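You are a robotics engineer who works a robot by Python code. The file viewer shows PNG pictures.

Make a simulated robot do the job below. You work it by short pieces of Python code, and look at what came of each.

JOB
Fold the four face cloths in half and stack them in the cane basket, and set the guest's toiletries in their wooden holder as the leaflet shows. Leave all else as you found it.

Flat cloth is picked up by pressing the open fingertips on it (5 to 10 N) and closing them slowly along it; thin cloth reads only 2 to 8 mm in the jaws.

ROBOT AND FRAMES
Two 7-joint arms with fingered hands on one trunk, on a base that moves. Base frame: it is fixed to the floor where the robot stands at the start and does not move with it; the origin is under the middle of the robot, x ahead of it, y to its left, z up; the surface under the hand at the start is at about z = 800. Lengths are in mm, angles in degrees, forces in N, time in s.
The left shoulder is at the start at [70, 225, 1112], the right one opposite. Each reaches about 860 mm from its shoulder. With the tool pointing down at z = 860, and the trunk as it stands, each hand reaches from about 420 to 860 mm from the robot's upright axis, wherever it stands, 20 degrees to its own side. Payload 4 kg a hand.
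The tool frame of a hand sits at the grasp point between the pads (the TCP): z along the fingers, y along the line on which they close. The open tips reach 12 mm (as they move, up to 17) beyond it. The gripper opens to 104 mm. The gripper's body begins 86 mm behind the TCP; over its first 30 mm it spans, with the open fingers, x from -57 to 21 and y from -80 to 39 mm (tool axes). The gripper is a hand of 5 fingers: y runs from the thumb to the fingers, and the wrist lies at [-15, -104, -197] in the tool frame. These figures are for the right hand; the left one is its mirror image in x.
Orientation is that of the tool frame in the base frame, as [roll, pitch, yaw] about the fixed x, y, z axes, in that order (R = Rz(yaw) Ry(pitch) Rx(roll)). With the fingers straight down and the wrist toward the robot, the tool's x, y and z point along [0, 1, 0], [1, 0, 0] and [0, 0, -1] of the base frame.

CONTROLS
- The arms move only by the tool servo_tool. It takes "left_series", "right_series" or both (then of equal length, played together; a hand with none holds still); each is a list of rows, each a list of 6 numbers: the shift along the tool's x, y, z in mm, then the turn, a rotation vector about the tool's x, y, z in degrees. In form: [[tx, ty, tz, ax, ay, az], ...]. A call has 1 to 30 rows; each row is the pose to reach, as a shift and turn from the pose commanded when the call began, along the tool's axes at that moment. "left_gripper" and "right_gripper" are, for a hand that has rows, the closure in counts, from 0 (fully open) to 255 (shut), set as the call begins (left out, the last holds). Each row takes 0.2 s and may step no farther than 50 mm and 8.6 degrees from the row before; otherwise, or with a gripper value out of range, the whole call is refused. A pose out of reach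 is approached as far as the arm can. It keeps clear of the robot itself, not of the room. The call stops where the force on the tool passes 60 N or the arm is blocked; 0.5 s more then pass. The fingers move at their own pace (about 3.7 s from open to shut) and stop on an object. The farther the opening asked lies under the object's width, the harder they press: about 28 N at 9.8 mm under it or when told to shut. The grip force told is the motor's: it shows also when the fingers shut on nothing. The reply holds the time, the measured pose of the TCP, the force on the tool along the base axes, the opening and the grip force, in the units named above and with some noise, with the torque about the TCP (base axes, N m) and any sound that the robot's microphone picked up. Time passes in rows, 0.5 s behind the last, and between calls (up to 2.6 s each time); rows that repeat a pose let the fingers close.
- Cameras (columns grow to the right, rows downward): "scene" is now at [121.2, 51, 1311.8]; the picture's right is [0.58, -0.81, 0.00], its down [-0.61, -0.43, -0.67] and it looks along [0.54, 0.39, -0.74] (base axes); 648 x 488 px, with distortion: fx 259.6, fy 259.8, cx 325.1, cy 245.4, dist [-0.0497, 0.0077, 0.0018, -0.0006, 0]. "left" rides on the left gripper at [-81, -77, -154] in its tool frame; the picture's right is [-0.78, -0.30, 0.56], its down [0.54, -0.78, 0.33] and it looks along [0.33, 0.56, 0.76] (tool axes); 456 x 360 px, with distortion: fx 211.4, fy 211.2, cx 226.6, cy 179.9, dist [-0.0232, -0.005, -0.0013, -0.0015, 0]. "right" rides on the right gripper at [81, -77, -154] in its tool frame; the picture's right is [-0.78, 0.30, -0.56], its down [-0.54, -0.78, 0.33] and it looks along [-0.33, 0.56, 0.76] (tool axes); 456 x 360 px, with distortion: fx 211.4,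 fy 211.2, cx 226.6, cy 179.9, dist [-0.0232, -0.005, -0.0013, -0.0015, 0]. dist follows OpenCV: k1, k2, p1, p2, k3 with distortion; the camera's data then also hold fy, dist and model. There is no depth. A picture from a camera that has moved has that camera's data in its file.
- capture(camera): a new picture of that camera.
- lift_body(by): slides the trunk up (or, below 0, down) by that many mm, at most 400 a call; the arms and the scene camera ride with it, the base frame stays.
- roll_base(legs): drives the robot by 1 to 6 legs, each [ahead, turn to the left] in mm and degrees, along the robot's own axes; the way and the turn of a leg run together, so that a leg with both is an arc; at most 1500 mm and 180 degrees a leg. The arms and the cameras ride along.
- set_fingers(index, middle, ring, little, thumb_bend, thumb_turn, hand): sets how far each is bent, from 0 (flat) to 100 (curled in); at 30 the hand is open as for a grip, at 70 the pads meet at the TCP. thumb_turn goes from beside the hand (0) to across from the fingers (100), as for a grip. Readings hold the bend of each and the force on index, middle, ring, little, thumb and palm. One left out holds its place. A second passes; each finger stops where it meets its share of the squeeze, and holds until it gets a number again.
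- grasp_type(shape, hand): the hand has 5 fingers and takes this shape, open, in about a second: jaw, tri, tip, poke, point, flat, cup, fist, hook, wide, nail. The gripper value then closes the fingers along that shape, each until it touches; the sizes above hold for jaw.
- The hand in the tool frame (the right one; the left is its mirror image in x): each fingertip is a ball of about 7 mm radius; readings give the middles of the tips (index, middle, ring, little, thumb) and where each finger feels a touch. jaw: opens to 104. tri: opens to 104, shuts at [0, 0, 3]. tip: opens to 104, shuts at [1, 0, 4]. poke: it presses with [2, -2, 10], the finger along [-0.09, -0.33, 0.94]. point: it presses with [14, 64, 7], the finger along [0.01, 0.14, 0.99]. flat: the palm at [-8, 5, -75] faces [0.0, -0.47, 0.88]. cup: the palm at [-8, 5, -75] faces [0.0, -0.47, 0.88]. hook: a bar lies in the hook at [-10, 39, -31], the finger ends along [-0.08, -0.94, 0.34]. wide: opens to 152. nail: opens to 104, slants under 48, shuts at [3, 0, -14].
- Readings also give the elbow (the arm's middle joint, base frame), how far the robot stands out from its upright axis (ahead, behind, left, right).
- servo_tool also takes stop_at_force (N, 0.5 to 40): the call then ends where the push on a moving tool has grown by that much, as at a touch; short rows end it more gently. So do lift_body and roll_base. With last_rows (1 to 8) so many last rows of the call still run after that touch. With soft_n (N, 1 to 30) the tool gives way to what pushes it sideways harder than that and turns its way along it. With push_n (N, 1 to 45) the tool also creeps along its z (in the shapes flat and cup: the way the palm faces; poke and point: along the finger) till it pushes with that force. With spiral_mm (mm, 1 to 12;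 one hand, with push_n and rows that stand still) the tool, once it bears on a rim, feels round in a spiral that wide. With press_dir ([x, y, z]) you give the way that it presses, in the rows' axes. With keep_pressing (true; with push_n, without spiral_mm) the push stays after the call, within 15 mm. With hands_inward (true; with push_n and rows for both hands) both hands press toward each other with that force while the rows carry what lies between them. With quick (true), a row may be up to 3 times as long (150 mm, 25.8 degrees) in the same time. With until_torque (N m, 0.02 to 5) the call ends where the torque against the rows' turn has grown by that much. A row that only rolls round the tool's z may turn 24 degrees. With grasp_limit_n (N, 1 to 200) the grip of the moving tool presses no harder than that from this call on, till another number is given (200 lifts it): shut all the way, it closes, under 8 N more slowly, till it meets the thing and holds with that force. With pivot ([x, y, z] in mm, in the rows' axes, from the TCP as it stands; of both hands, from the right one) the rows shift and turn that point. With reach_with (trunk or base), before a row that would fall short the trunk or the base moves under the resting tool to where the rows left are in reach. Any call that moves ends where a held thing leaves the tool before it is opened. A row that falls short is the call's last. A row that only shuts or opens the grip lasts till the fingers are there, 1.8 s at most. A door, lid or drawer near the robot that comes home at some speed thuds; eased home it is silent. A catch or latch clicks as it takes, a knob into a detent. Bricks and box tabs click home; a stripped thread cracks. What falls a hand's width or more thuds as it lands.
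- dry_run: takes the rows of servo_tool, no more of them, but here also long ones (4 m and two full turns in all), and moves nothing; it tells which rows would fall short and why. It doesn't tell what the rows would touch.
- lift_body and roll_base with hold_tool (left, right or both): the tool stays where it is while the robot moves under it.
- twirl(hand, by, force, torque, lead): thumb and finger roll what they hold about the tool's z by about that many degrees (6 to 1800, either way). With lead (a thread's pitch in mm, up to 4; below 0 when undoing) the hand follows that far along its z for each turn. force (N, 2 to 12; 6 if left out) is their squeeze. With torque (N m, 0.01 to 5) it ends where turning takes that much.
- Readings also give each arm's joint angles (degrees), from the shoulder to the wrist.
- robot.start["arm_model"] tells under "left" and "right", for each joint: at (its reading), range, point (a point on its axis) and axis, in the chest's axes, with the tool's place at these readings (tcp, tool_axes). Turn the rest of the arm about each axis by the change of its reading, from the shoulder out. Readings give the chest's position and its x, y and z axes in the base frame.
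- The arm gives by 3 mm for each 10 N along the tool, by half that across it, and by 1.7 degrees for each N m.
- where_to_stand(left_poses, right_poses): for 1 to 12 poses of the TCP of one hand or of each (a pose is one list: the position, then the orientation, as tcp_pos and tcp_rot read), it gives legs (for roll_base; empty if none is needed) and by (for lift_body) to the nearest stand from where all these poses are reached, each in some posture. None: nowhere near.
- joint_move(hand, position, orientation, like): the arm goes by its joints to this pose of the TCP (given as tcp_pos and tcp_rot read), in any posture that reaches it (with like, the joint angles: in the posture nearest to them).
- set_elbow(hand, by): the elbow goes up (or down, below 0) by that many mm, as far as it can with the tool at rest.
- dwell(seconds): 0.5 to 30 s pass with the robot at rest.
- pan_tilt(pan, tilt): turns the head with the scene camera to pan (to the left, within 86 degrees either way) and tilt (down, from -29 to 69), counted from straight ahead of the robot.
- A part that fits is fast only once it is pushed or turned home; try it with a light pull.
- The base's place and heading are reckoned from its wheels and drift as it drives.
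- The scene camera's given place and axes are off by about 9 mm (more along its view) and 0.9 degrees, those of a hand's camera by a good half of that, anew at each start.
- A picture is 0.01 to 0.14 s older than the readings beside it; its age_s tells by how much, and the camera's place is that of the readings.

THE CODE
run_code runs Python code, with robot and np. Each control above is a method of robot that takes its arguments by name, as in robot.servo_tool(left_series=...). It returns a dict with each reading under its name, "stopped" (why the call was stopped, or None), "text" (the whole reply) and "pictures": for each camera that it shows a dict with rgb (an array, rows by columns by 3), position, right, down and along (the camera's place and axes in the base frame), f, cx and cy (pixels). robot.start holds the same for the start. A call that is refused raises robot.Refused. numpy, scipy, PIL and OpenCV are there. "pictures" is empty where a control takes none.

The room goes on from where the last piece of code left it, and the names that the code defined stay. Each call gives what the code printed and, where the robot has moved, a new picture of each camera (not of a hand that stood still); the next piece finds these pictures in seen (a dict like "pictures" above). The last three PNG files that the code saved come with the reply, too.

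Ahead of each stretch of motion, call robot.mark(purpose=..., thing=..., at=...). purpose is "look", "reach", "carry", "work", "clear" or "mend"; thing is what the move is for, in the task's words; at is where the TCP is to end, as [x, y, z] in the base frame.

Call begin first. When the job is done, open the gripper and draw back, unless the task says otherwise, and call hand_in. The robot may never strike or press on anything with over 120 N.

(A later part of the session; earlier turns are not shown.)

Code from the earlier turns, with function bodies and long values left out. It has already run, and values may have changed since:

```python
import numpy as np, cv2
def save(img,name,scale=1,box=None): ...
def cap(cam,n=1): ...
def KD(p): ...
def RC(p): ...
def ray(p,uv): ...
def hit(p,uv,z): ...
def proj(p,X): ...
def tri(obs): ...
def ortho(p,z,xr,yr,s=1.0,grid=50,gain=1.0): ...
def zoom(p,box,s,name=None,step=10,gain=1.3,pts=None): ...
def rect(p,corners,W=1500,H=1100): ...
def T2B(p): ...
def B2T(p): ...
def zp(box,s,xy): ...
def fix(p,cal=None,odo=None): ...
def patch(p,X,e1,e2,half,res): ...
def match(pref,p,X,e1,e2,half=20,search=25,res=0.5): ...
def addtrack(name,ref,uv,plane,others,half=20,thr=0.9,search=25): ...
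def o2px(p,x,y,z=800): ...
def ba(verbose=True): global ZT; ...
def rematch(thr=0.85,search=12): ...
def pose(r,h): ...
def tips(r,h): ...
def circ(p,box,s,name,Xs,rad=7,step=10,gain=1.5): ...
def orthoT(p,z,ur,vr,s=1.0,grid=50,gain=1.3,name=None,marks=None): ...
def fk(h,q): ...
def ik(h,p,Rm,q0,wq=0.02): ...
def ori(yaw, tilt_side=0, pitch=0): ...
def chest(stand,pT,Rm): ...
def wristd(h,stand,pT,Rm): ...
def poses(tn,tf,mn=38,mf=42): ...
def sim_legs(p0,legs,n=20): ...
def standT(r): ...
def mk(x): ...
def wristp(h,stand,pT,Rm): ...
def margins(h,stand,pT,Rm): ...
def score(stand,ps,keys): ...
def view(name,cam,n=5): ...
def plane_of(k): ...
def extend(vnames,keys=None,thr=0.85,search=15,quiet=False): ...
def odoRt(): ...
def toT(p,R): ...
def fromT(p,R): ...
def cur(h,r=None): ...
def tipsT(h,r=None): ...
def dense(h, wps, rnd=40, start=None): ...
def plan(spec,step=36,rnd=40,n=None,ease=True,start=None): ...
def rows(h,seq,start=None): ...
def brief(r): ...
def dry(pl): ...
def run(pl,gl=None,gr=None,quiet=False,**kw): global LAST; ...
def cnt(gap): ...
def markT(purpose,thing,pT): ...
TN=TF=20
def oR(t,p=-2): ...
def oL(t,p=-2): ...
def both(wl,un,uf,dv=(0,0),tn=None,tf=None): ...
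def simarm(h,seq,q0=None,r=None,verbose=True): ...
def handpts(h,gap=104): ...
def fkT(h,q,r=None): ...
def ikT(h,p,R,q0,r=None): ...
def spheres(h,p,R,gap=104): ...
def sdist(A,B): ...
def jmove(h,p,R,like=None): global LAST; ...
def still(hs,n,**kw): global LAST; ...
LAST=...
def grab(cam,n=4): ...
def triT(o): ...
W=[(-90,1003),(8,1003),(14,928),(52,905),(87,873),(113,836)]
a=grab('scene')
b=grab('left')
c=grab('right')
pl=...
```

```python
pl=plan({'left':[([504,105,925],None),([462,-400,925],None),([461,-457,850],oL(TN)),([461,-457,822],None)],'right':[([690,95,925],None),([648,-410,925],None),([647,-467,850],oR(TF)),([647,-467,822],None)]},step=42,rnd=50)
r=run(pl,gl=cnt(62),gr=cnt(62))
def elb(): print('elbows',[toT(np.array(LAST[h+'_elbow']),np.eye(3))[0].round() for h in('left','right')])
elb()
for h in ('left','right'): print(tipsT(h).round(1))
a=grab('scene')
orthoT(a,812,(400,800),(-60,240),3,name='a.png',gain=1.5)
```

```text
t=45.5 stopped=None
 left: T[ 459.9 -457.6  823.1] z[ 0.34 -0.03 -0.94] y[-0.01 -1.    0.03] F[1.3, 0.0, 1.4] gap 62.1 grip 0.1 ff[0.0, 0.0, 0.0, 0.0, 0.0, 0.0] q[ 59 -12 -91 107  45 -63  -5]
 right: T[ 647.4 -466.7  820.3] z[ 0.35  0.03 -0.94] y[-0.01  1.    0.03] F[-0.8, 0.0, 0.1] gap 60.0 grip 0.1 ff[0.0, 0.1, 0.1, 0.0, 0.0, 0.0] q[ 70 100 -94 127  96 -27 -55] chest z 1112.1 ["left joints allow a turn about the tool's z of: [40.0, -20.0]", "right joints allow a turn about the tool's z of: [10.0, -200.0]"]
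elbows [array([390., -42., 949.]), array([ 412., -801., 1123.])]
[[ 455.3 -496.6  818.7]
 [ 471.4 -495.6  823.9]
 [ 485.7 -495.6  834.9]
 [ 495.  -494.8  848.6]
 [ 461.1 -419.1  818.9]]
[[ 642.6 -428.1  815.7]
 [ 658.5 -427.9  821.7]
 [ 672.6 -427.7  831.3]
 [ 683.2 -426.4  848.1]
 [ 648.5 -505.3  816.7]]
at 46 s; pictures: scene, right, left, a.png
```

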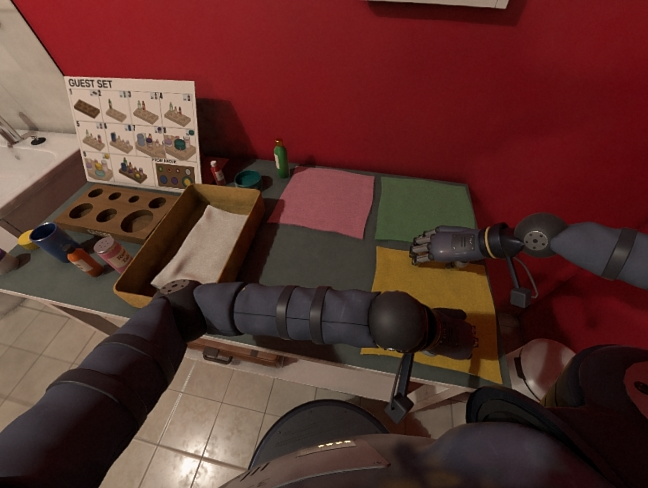

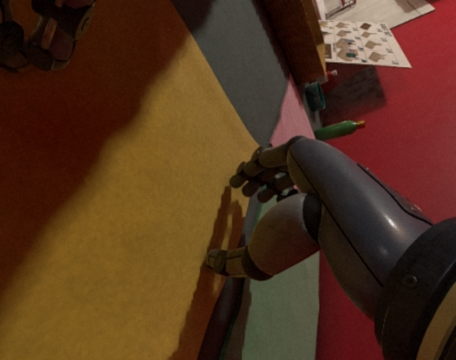

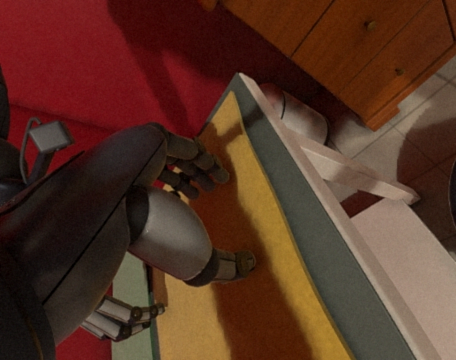

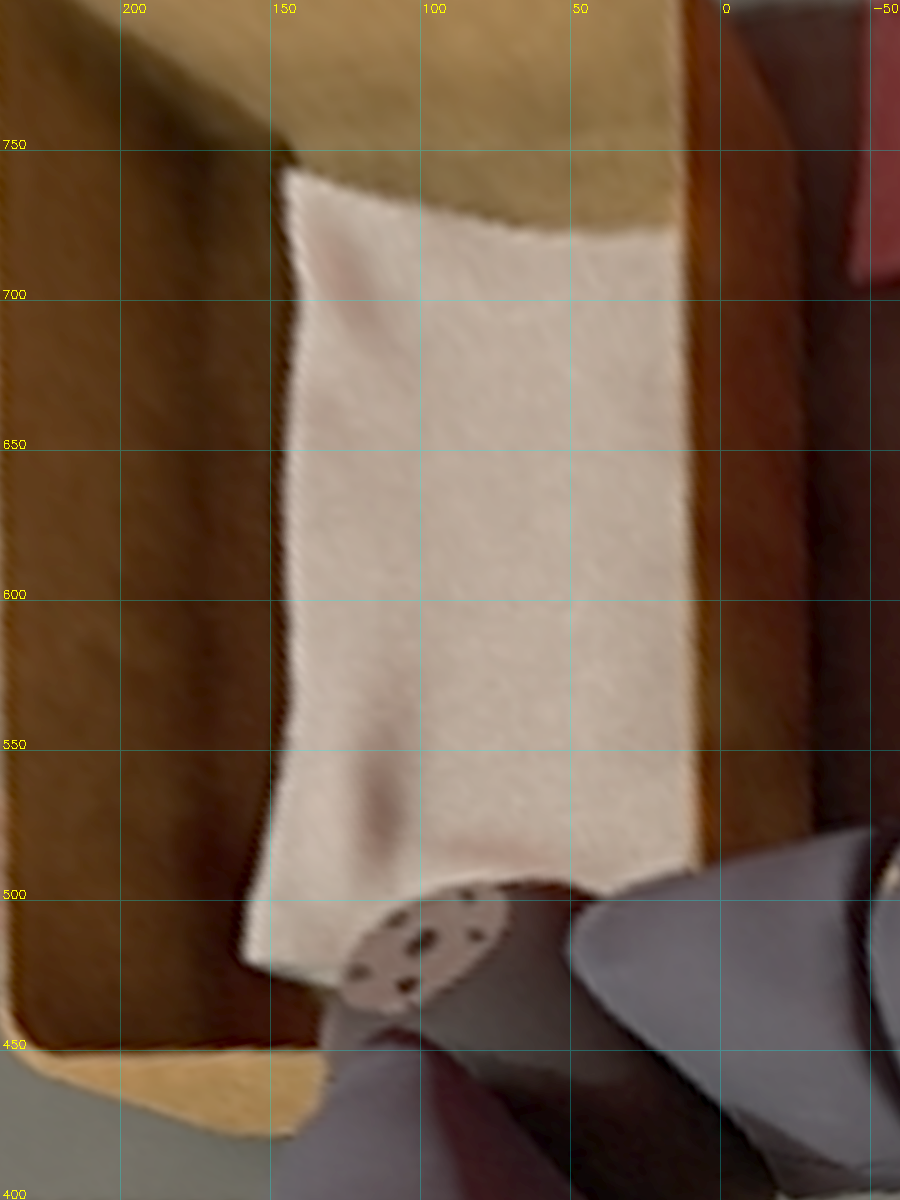

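```python
def press(n=5,z=817.0):
    global LAST
    a={}
    for h in ('left','right'):
        p,R=cur(h); d=R.T@np.array([0,0,z-p[2]]); a[h+'_series']=[np.r_[d,0,0,0].round(2).tolist()]*n
    LAST=robot.servo_tool(**a,push_n=7); brief(LAST)
    for h in ('left','right'): print(tipsT(h)[[0,1,4]].round(1).tolist(),LAST[h+'_ft_torque'])
def pinch():
    global LAST
    LAST=robot.servo_tool(left_series=[[0,0,0,0,0,0]]*3,right_series=[[0,0,0,0,0,0]]*3,left_gripper=255,right_gripper=255,push_n=7); brief(LAST)
    for h in ('left','right'): print(tipsT(h)[[0,1,4]].round(1).tolist())
markT("work","yellow face cloth",[648,-467,815])
press(5,818)
if min(LAST['left_force'][2],LAST['right_force'][2])>4: 
    pinch()
a=grab('scene');b=grab('left');c=grab('right')
orthoT(a,805,(380,740),(-640,-280),3,name='a.png')
```

```text
t=47.0 stopped=None
 left: T[ 460.3 -457.9  815.4] z[ 0.35 -0.03 -0.94] y[-0.01 -1.    0.03] F[-1.2, 1.1, 7.8] gap 61.5 grip 0.1 ff[0.1, 0.1, 0.1, 0.0, 0.0, 0.0] q[ 59 -11 -92 106  44 -62  -5]
 right: T[ 648.3 -466.1  814.5] z[ 0.35  0.03 -0.94] y[-0.01  1.    0.03] F[-2.4, -0.9, 6.2] gap 60.3 grip 0.0 ff[0.0, 0.1, 0.0, 0.0, 0.0, 0.0] q[ 69  99 -95 126  95 -26 -55] chest z 1112.2 ["left joints allow a turn about the tool's z of: [40.0, -30.0]", "right joints allow a turn about the tool's z of: [10.0, -200.0]"]
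[[455.8, -496.8, 811.0], [471.9, -495.9, 816.2], [461.6, -419.3, 811.2]] [0.07, 0.04, 0.02]
[[643.5, -427.6, 809.8], [659.4, -427.3, 815.9], [649.4, -504.7, 811.0]] [-0.39, -0.22, -0.16]
t=50.5 stopped=None
 left: T[ 461.1 -458.9  815.1] z[ 0.35 -0.04 -0.94] y[-0.01 -1.    0.04] F[0.5, -1.1, 8.2] gap 9.3 grip 27.7 ff[0.0, 0.1, 0.1, 0.1, 0.0, 0.1] q[ 58 -11 -92 106  44 -62  -5]
 right: T[ 649.6 -465.1  814.4] z[ 0.35  0.04 -0.94] y[-0.01  1.    0.04] F[-2.2, -1.1, 7.8] gap 8.4 grip 27.8 ff[0.0, 0.0, 0.1, 0.1, 0.0, 0.0] q[ 69  99 -95 126  97 -26 -56] chest z 1112.2 ["left joints allow a turn about the tool's z of: [40.0, -30.0]", "right joints allow a turn about the tool's z of: [10.0, -200.0]"]
[[456.0, -478.5, 811.5], [470.5, -449.7, 818.5], [456.7, -461.9, 818.5]]
[[645.1, -447.9, 809.7], [659.9, -468.2, 815.4], [643.5, -465.5, 815.5]]
at 51 s; pictures: scene, right, left, a.png
```

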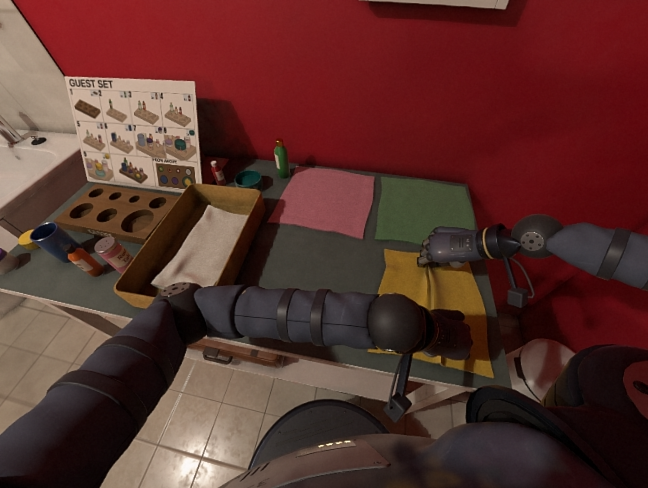

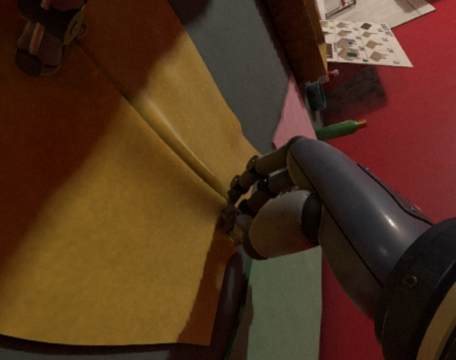

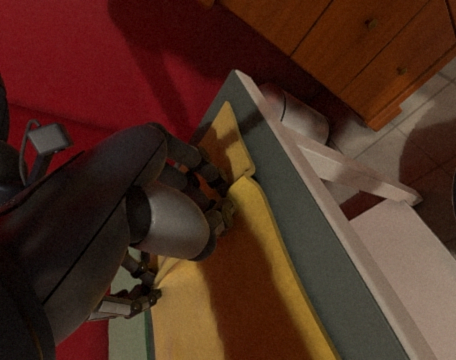

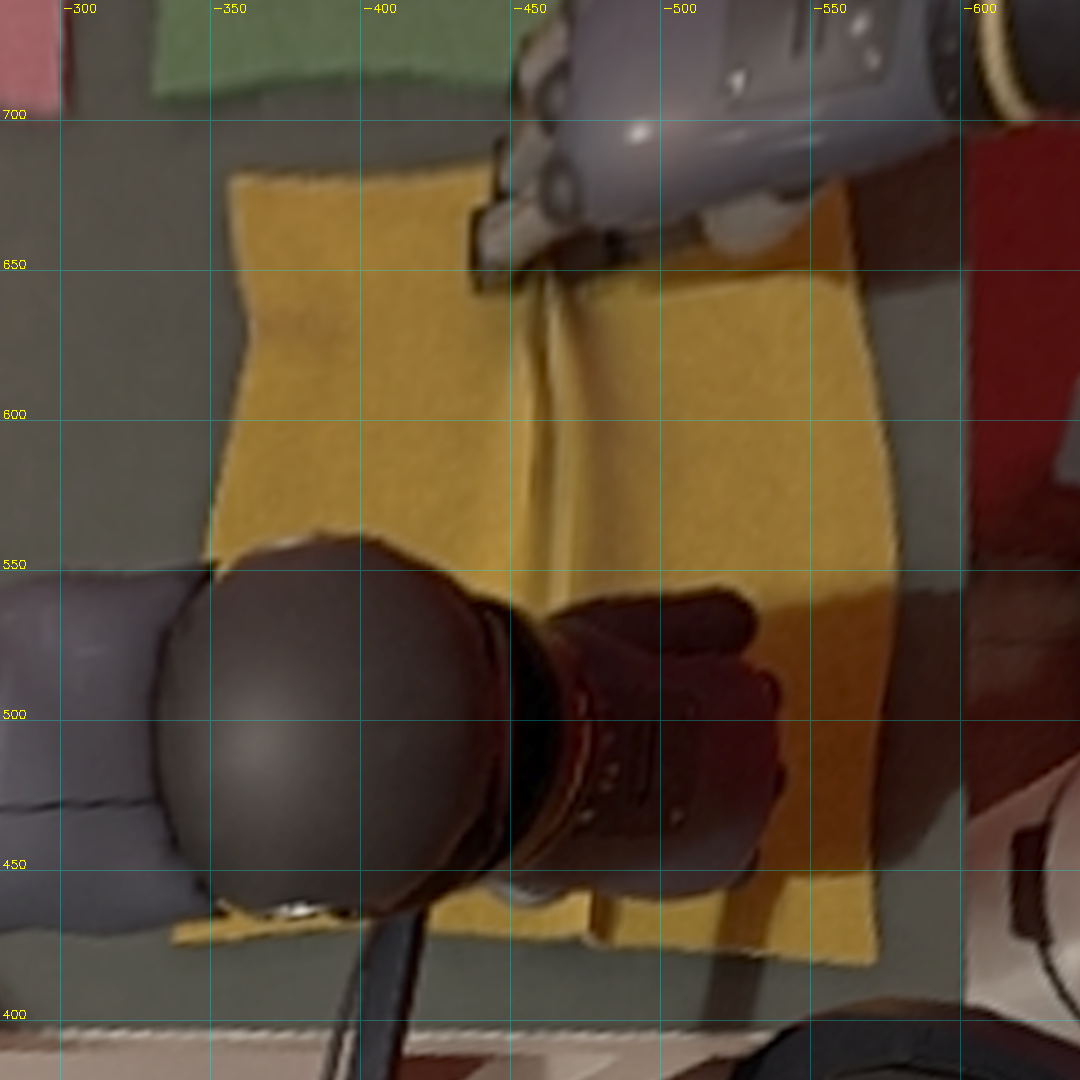

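```python
markT("mend","yellow face cloth",[461,-450,815])
seq=[(np.array([461,v,z]),oL(TN,-3.5)) for v,z in ((-458,819),(-457,823),(-455,825),(-453,825),(-451,825),(-451,825),(-451,825),(-451,824),(-451,823))]
run({'left':seq},gl=cnt(62))
print(tipsT('left').round(1))
a=grab('scene');b=grab('left')
orthoT(a,805,(380,740),(-640,-280),3,name='a.png')
zoom(b,(130,50,370,360),4,'b.png',gain=1.8,step=20)
```

```text
t=52.8 stopped=None
 left: T[ 461.7 -449.4  818.9] z[ 0.33 -0.06 -0.94] y[-0.03 -1.    0.05] F[1.3, 1.3, 0.4] gap 61.5 grip 0.1 ff[0.0, 0.1, 0.0, 0.0, 0.0, 0.0] q[ 59  -9 -91 108  46 -61  -7]
 right: T[ 649.3 -464.9  814.5] z[ 0.34  0.04 -0.94] y[-0.01  1.    0.04] F[-2.3, -1.1, 8.2] gap 7.5 grip 28.3 ff[0.0, 0.0, 0.0, 0.0, 0.0, 0.0] q[ 69  99 -95 126  97 -26 -56] chest z 1112.1 ["left joints allow a turn about the tool's z of: [50.0, -30.0]"]
[[ 455.9 -487.2  815.3]
 [ 472.9 -488.4  820.7]
 [ 487.1 -489.   830.6]
 [ 495.7 -486.4  845.1]
 [ 462.8 -410.5  813.6]]
at 53 s; pictures: scene, left, a.png, b.png
```

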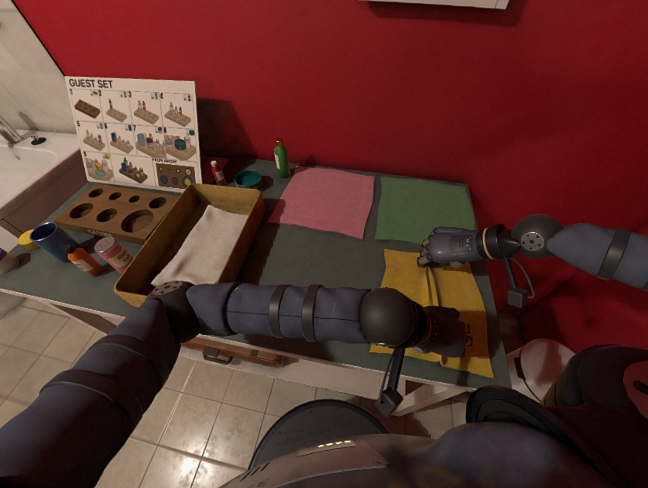

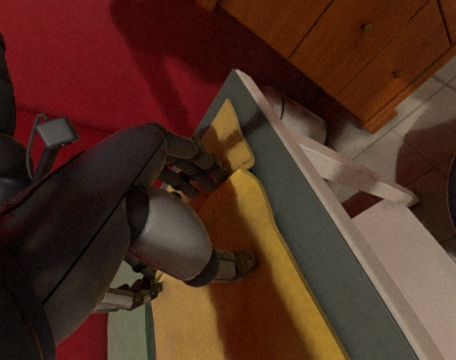

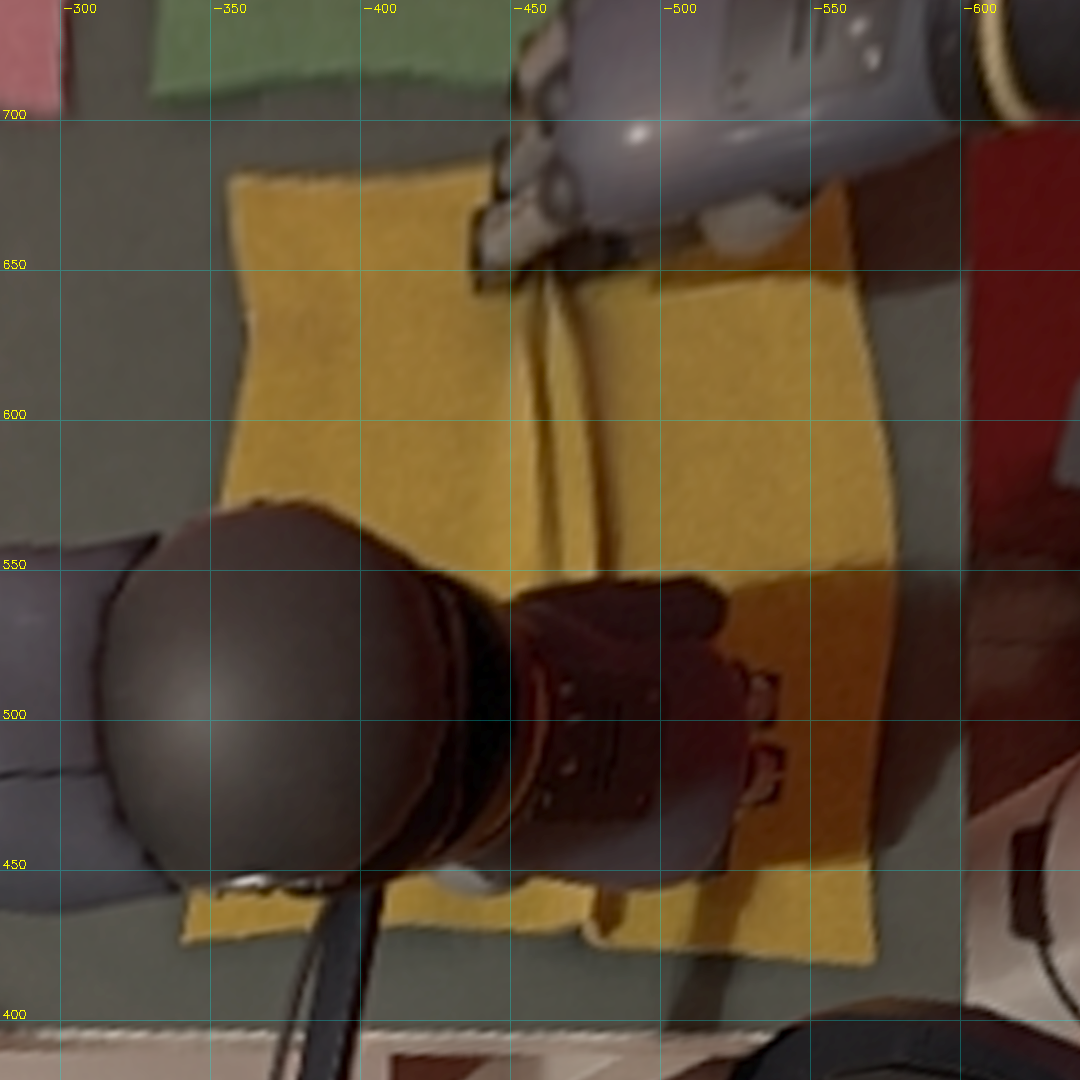

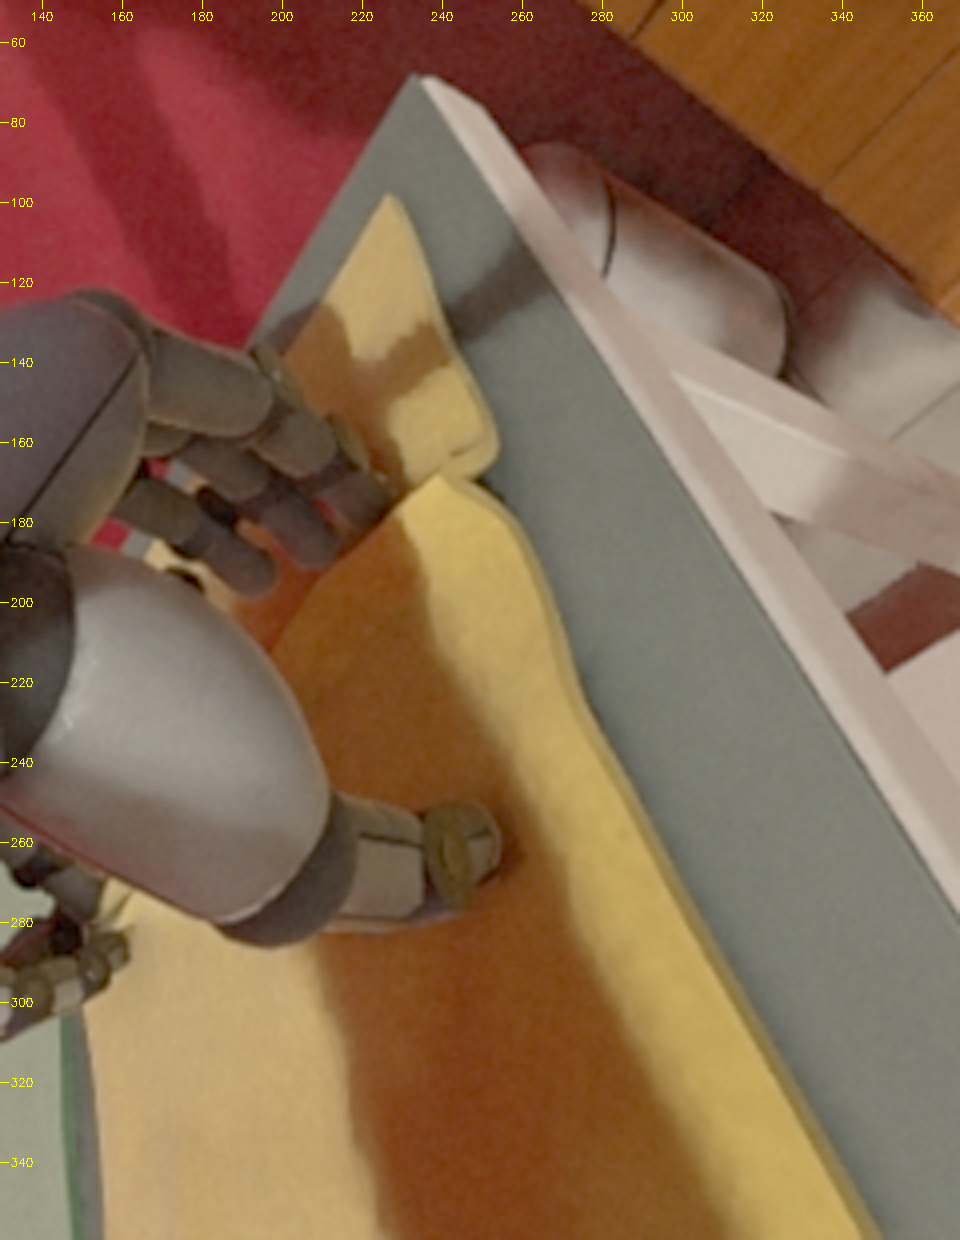

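```python
p,R=cur('left'); d=R.T@np.array([0,-3,-1.5])
LAST=robot.servo_tool(left_series=[np.r_[d,0,0,0].round(2).tolist()]*5,push_n=8); brief(LAST); print(tipsT('left')[[0,1,4]].round(1).tolist(),LAST['left_ft_torque'])
LAST=robot.servo_tool(left_series=[[0,0,0,0,0,0]]*3,left_gripper=255,push_n=8); brief(LAST); print(tipsT('left')[[0,1,4]].round(1).tolist())
a=grab('scene');b=grab('left')
orthoT(a,805,(380,740),(-640,-280),3,name='a.png')
zoom(b,(130,50,370,360),4,'b.png',gain=1.8,step=20)
```

```text
t=54.3 stopped=None
 left: T[ 462.1 -452.5  815.9] z[ 0.34 -0.05 -0.94] y[-0.02 -1.    0.05] F[-2.0, 3.1, 7.5] gap 63.5 grip 7.2 ff[0.0, 0.1, 0.1, 0.0, 0.0, 0.1] q[ 59 -10 -92 107  46 -61  -7]
 right: T[ 649.1 -464.7  814.5] z[ 0.35  0.04 -0.94] y[-0.01  1.    0.04] F[-1.4, -1.2, 7.6] gap 7.5 grip 27.7 ff[0.0, 0.1, 0.1, 0.0, 0.0, 0.0] q[ 69  99 -95 126  97 -26 -56] chest z 1112.1 ["left joints allow a turn about the tool's z of: [40.0, -30.0]"]
[[457.4, -490.3, 811.5], [473.3, -491.5, 817.6], [463.6, -412.6, 810.7]] [0.0, 0.13, 0.05]
t=56.2 stopped=None
 left: T[ 463.1 -456.2  816.1] z[ 0.34 -0.07 -0.94] y[-0.03 -1.    0.06] F[-0.1, -1.9, 11.9] gap 13.3 grip 27.9 ff[0.0, 0.0, 0.0, 0.1, 0.0, 0.0] q[ 59 -10 -92 106  46 -60  -7]
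 right: T[ 649.1 -464.9  814.5] z[ 0.35  0.04 -0.94] y[-0.01  1.    0.04] F[-1.8, -0.3, 7.6] gap 7.5 grip 28.4 ff[0.1, 0.0, 0.1, 0.0, 0.0, 0.0] q[ 69  99 -95 126  97 -26 -56] chest z 1112.2 ["left joints allow a turn about the tool's z of: [40.0, -30.0]"]
[[459.6, -474.0, 810.7], [473.7, -471.1, 816.5], [461.6, -454.5, 817.5]]
at 56 s; pictures: scene, left, a.png, b.png
```

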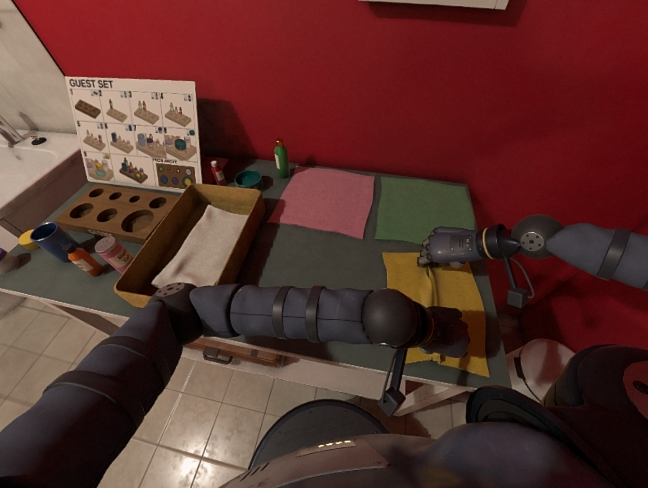

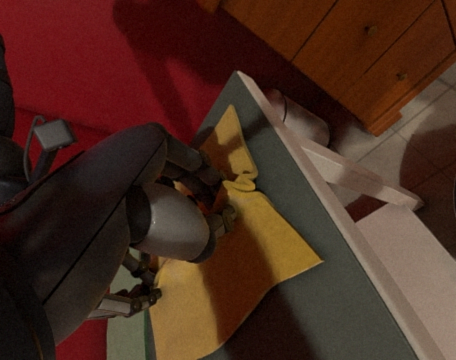

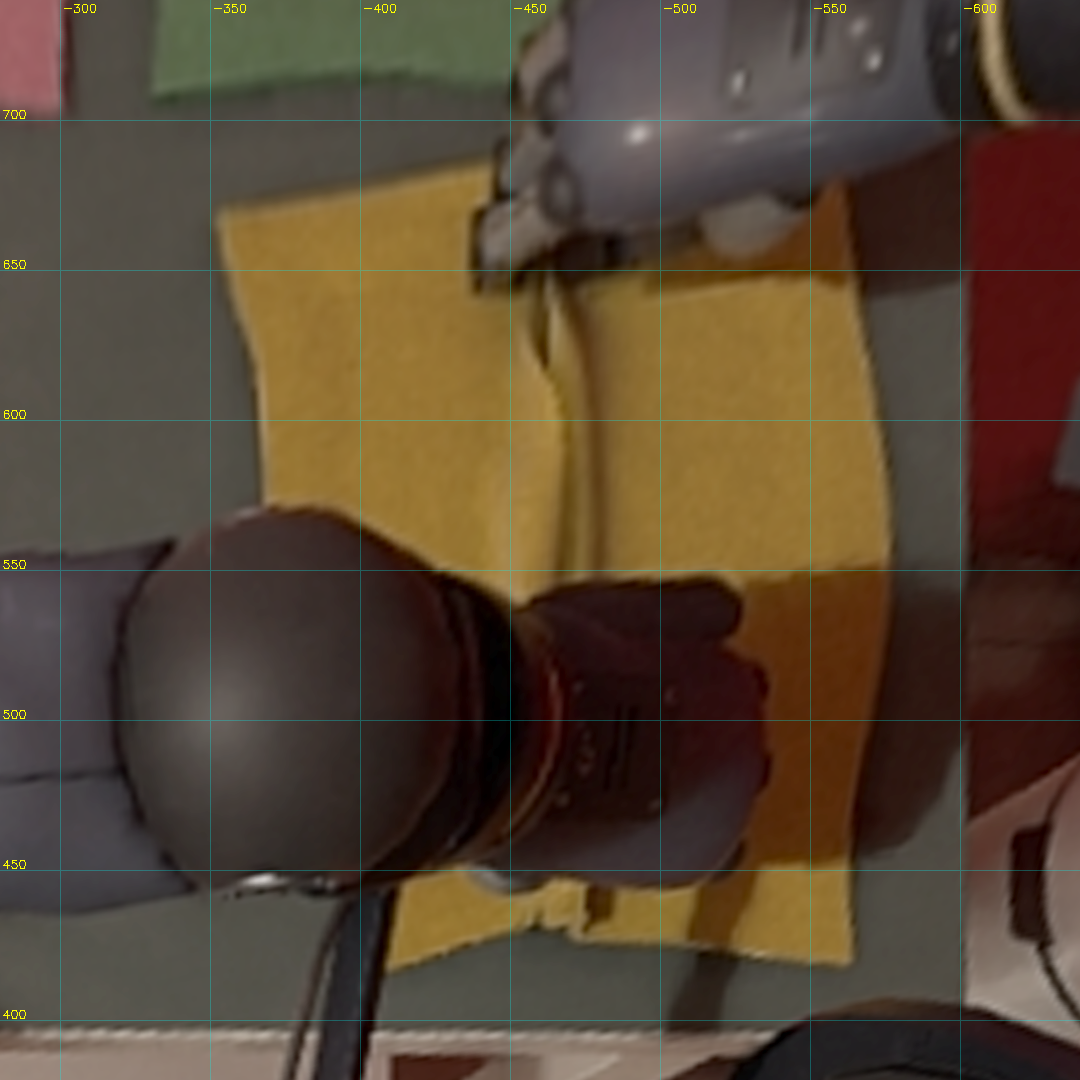

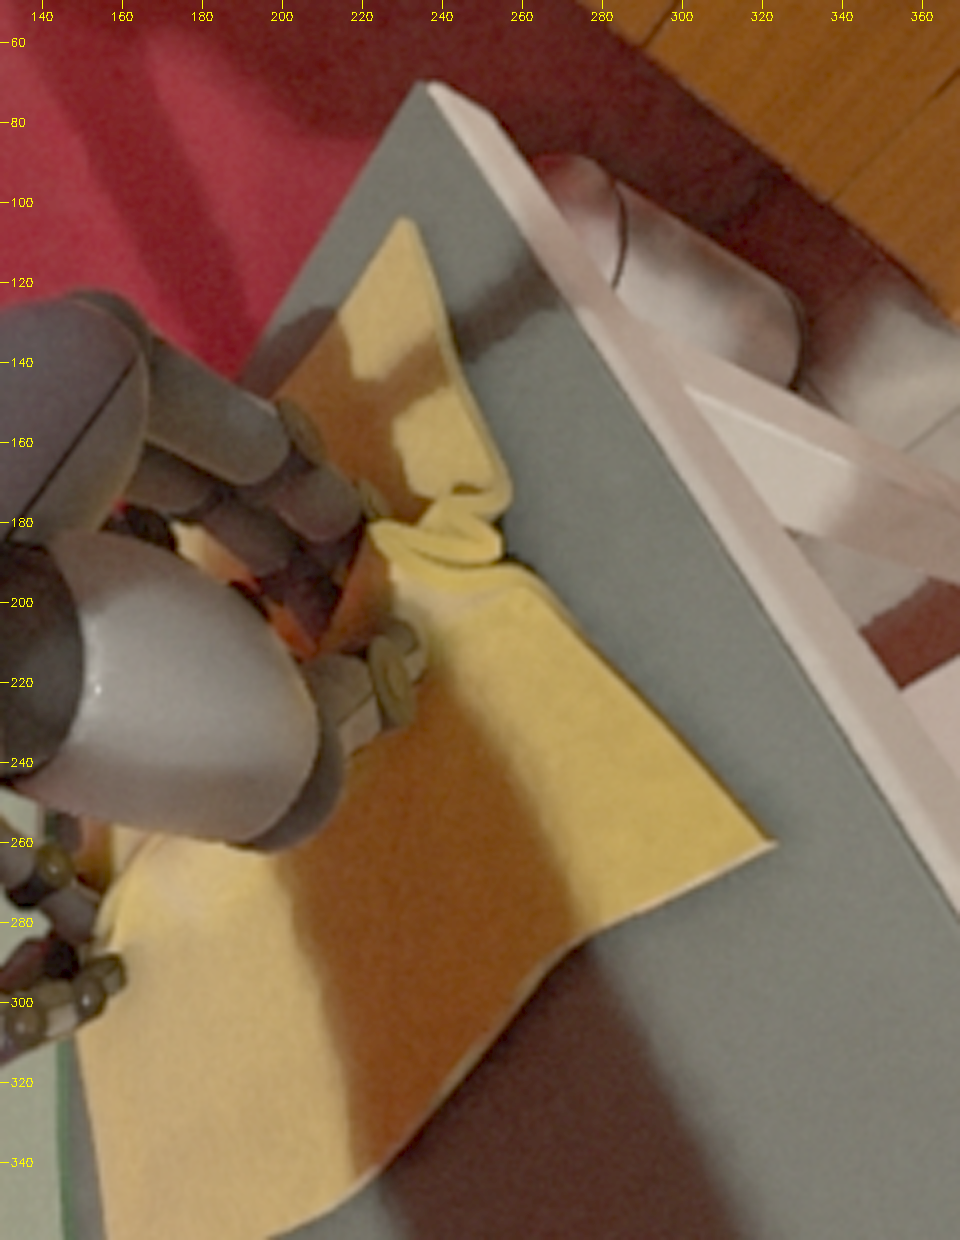

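```python
markT("mend","yellow face cloth",[461,-445,815])
p,R=cur('left'); n=14
ls=[np.r_[R.T@np.array([0,12*min(1,(i+1)/12),0]),0,0,0].round(2).tolist() for i in range(n)]
LAST=robot.servo_tool(left_series=ls,right_series=[[0,0,0,0,0,0]]*n,left_gripper=cnt(98),right_gripper=cnt(68),push_n=7); brief(LAST)
for h in('left','right'): print(tipsT(h)[[0,1,4]].round(1).tolist())
a=grab('scene');b=grab('left');c=grab('right')
orthoT(a,805,(380,740),(-640,-280),3,name='a.png')
zoom(b,(130,50,370,360),4,'b.png',gain=1.8,step=20)
```

```text
t=59.4 stopped=None
 left: T[ 463.3 -441.8  814.6] z[ 0.34 -0.05 -0.94] y[-0.03 -1.    0.05] F[0.4, 0.0, 6.0] gap 91.1 grip 0.6 ff[0.1, 0.0, 0.0, 0.0, 0.0, 0.0] q[ 59  -8 -91 108  46 -61  -8]
 right: T[ 649.2 -463.   814.8] z[ 0.35  0.05 -0.94] y[-0.01  1.    0.04] F[-1.4, 4.2, 8.0] gap 23.5 grip 0.1 ff[0.1, 0.0, 0.0, 0.0, 0.0, 0.0] q[ 69  99 -95 126  97 -26 -57] chest z 1112.1 ["left joints allow a turn about the tool's z of: [50.0, -30.0]", "right joints allow a turn about the tool's z of: [10.0, -200.0]"]
[[459.5, -492.0, 811.3], [474.0, -493.5, 816.7], [467.3, -387.2, 809.9]]
[[645.2, -440.7, 809.5], [660.3, -444.2, 815.4], [649.8, -480.6, 812.3]]
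at 59 s; pictures: scene, right, left, a.png, b.png
```

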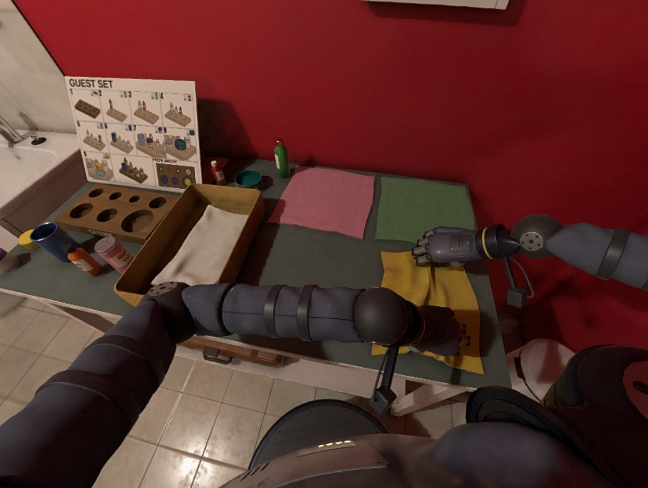

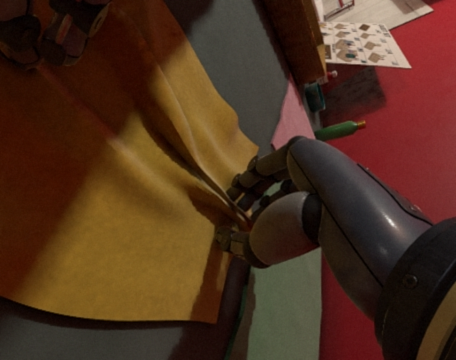

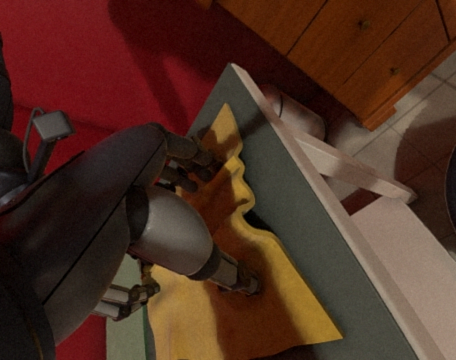

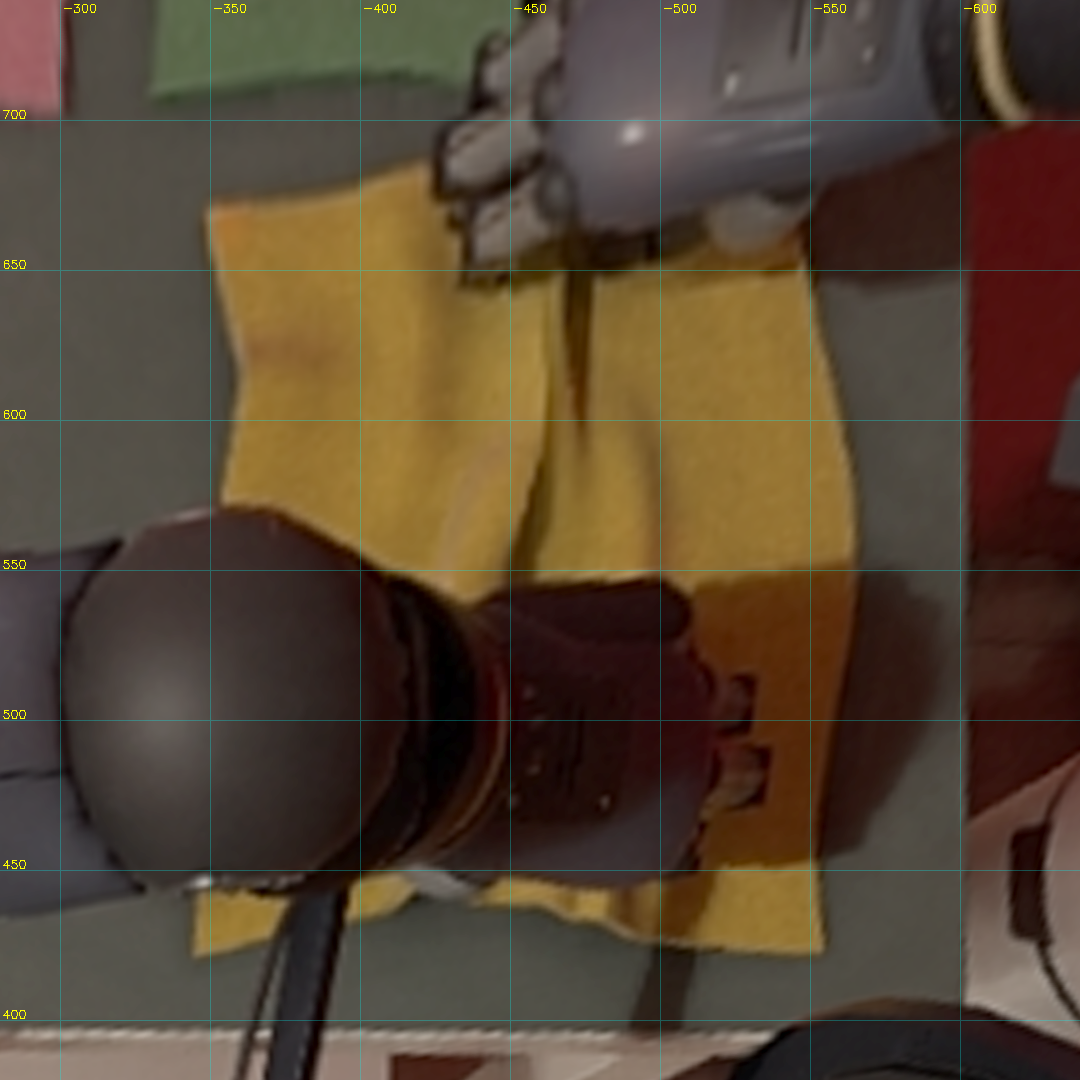

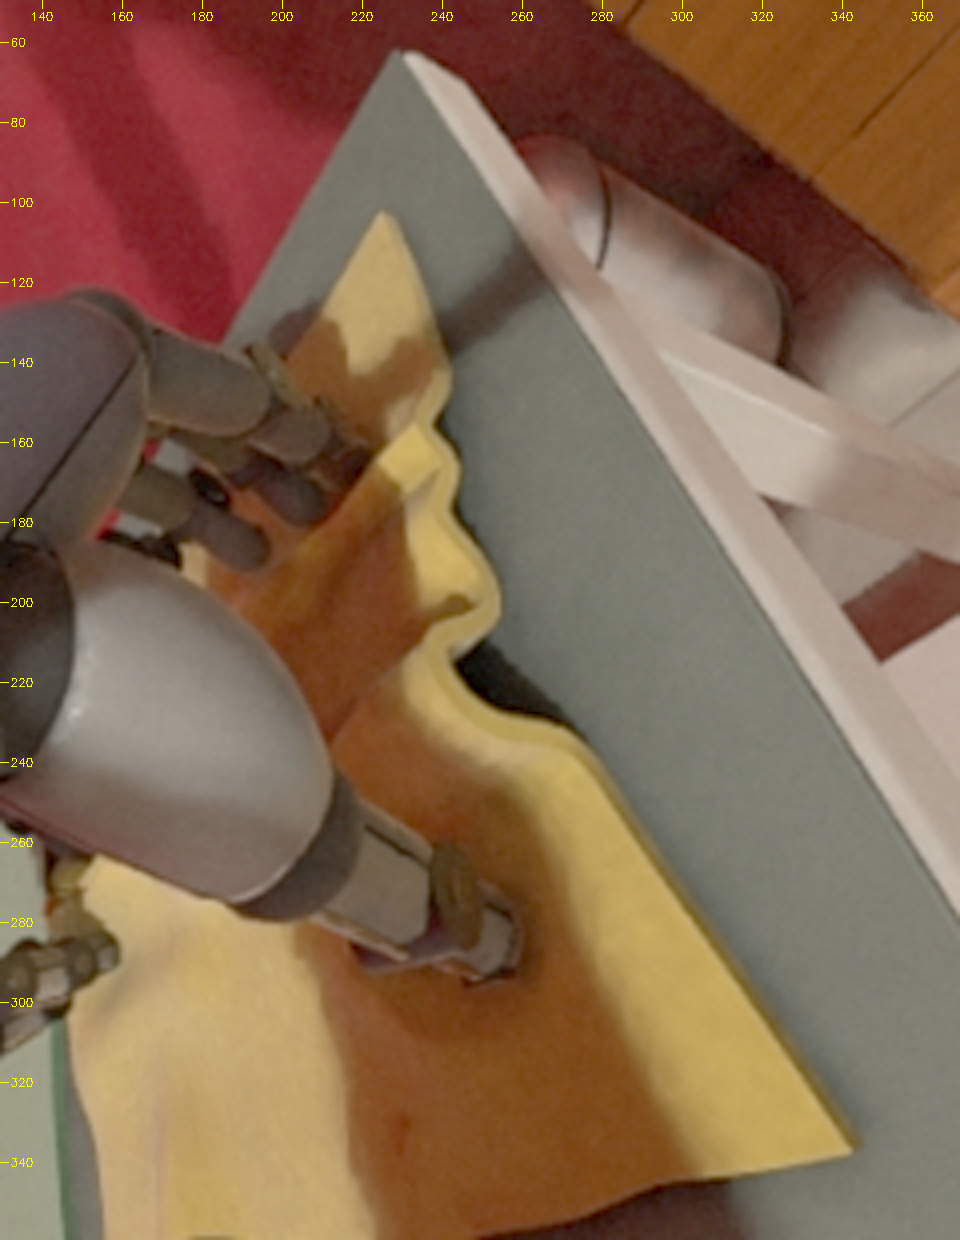

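```python
LAST=robot.dwell(seconds=0.5); brief(LAST)
for h in('left','right'): print(tipsT(h).round(1).tolist(),LAST[h+'_bend'])
c=grab('right'); zoom(c,(0,0,320,350),4,'c.png',gain=1.7,step=20)
```

```text
t=59.9 stopped=None
 left: T[ 463.3 -441.7  814.6] z[ 0.34 -0.05 -0.94] y[-0.03 -1.    0.05] F[0.0, -0.2, 6.0] gap 90.8 grip 0.5 ff[0.0, 0.0, 0.0, 0.0, 0.0, 0.0] q[ 59  -8 -91 108  46 -61  -8]
 right: T[ 649.2 -462.9  814.6] z[ 0.34  0.04 -0.94] y[-0.01  1.    0.04] F[-1.4, 4.2, 7.9] gap 24.4 grip 0.2 ff[0.0, 0.0, 0.0, 0.0, 0.0, 0.1] q[ 69  99 -95 126  97 -26 -57] chest z 1112.1 []
[[459.6, -491.9, 811.3], [474.0, -493.4, 816.7], [487.9, -487.4, 825.5], [498.3, -487.1, 844.5], [467.3, -387.1, 809.9]] [37.0, 36.0, 41.0, 41.0, 34.0, 99.0]
[[645.2, -440.6, 809.3], [660.4, -444.1, 815.2], [674.3, -449.9, 824.9], [685.7, -448.7, 841.0], [649.8, -480.5, 812.1]] [58.0, 61.0, 66.0, 66.0, 60.0, 100.0]
at 60 s; pictures: scene, c.png
```

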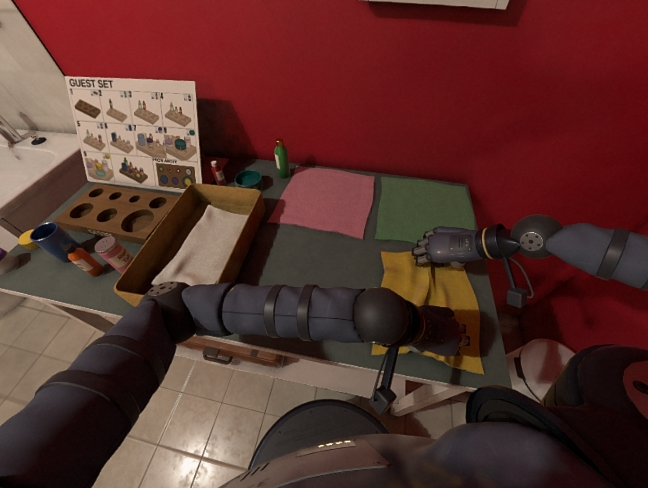

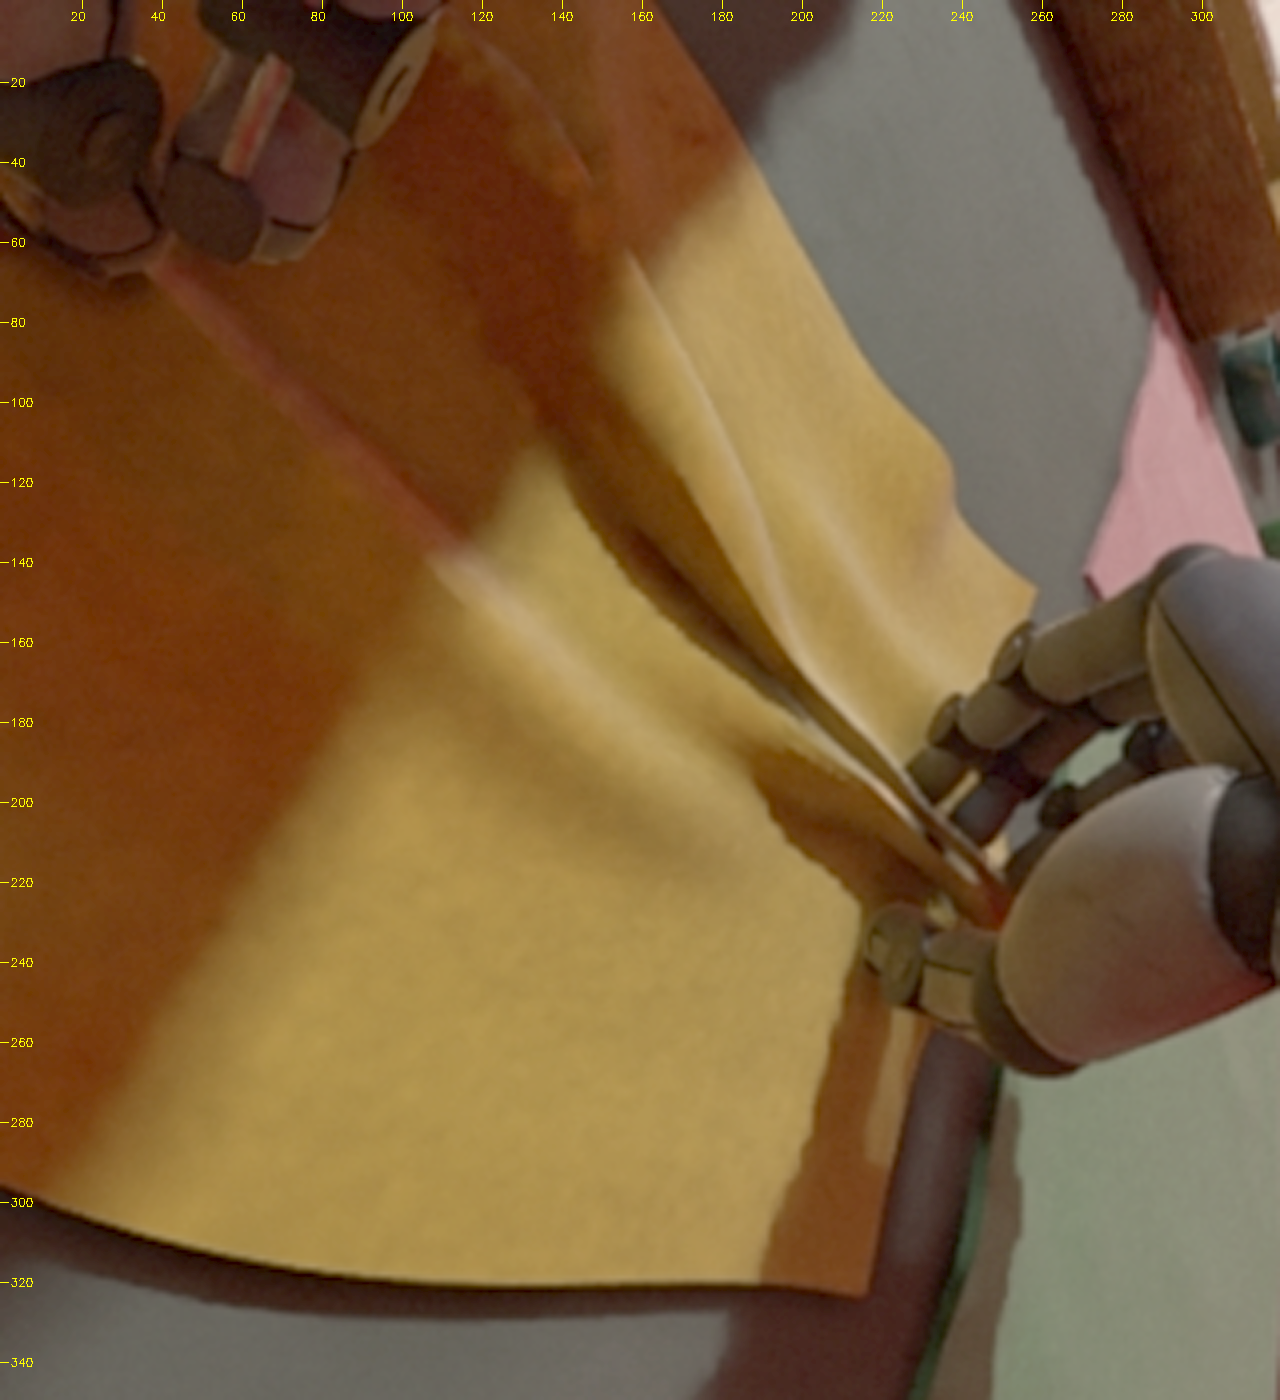

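```python
markT("mend","yellow face cloth",[647,-310,815])
pl=plan({'left':[([462,-442,845],oL(TN,-3)),([462,-381,845],None),([462,-381,822],None)],'right':[([648,-463,845],oR(TF,-3)),([648,-391,845],None),([648,-391,822],None)]},n=9,rnd=15)
run(pl,gl=cnt(44),gr=cnt(44))
a_={}
for h in ('left','right'):
    p,R=cur(h); dz=817-p[2]
    a_[h+'_series']=[np.r_[R.T@np.array([0,dv,dz]),0,0,0].round(2).tolist() for dv in (0,0,0,0,4,12,22,34,46,58,68,76,80)]
LAST=robot.servo_tool(**a_,push_n=4); brief(LAST)
a=grab('scene');b=grab('left');c=grab('right')
orthoT(a,805,(380,740),(-600,-240),3,name='a.png')
```

```text
t=61.1 stopped=stopped in row 5 (left hand): the held thing left the tool; the commanded pose is now the measured one
 left: T[ 463.3 -413.4  841.7] z[ 0.34 -0.06 -0.94] y[-0.02 -1.    0.05] F[1.5, -0.8, 0.2] gap 44.4 grip 0.1 ff[0.0, 0.0, 0.0, 0.1, 0.1, 0.1] q[ 62  -4 -88 114  50 -63  -7]
 right: T[ 649.  -433.1  840.5] z[ 0.34  0.04 -0.94] y[-0.01  1.    0.04] F[-2.4, -0.6, -0.1] gap 40.6 grip 0.0 ff[0.0, 0.0, 0.0, 0.1, 0.1, 0.0] q[ 70  96 -90 129  89 -31 -44] chest z 1112.1 ["left joints allow a turn about the tool's z of: [70.0, -40.0]", "right joints allow a turn about the tool's z of: [10.0, -190.0]", 'stopped in row 5 (left hand): the held thing left the tool; the commanded pose is now the measured one']
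t=64.2 stopped=None
 left: T[ 463.8 -337.7  815.7] z[ 0.34 -0.06 -0.94] y[-0.02 -1.    0.06] F[1.1, -5.6, 5.8] gap 44.9 grip 0.1 ff[0.0, 0.1, 0.0, 0.0, 0.0, 0.0] q[ 61  11 -89 120  53 -57 -14]
 right: T[ 649.3 -354.6  815.5] z[ 0.34  0.04 -0.94] y[-0.01  1.    0.04] F[-1.3, -2.2, 1.8] gap 43.2 grip 0.0 ff[0.1, 0.0, 0.0, 0.0, 0.1, 0.1] q[ 67  80 -89 128  64 -33 -16] chest z 1112.1 ["left joints allow a turn about the tool's z of: [110.0, -60.0]", "right joints allow a turn about the tool's z of: [100.0, -220.0]"]
at 64 s; pictures: scene, right, left, a.png
```

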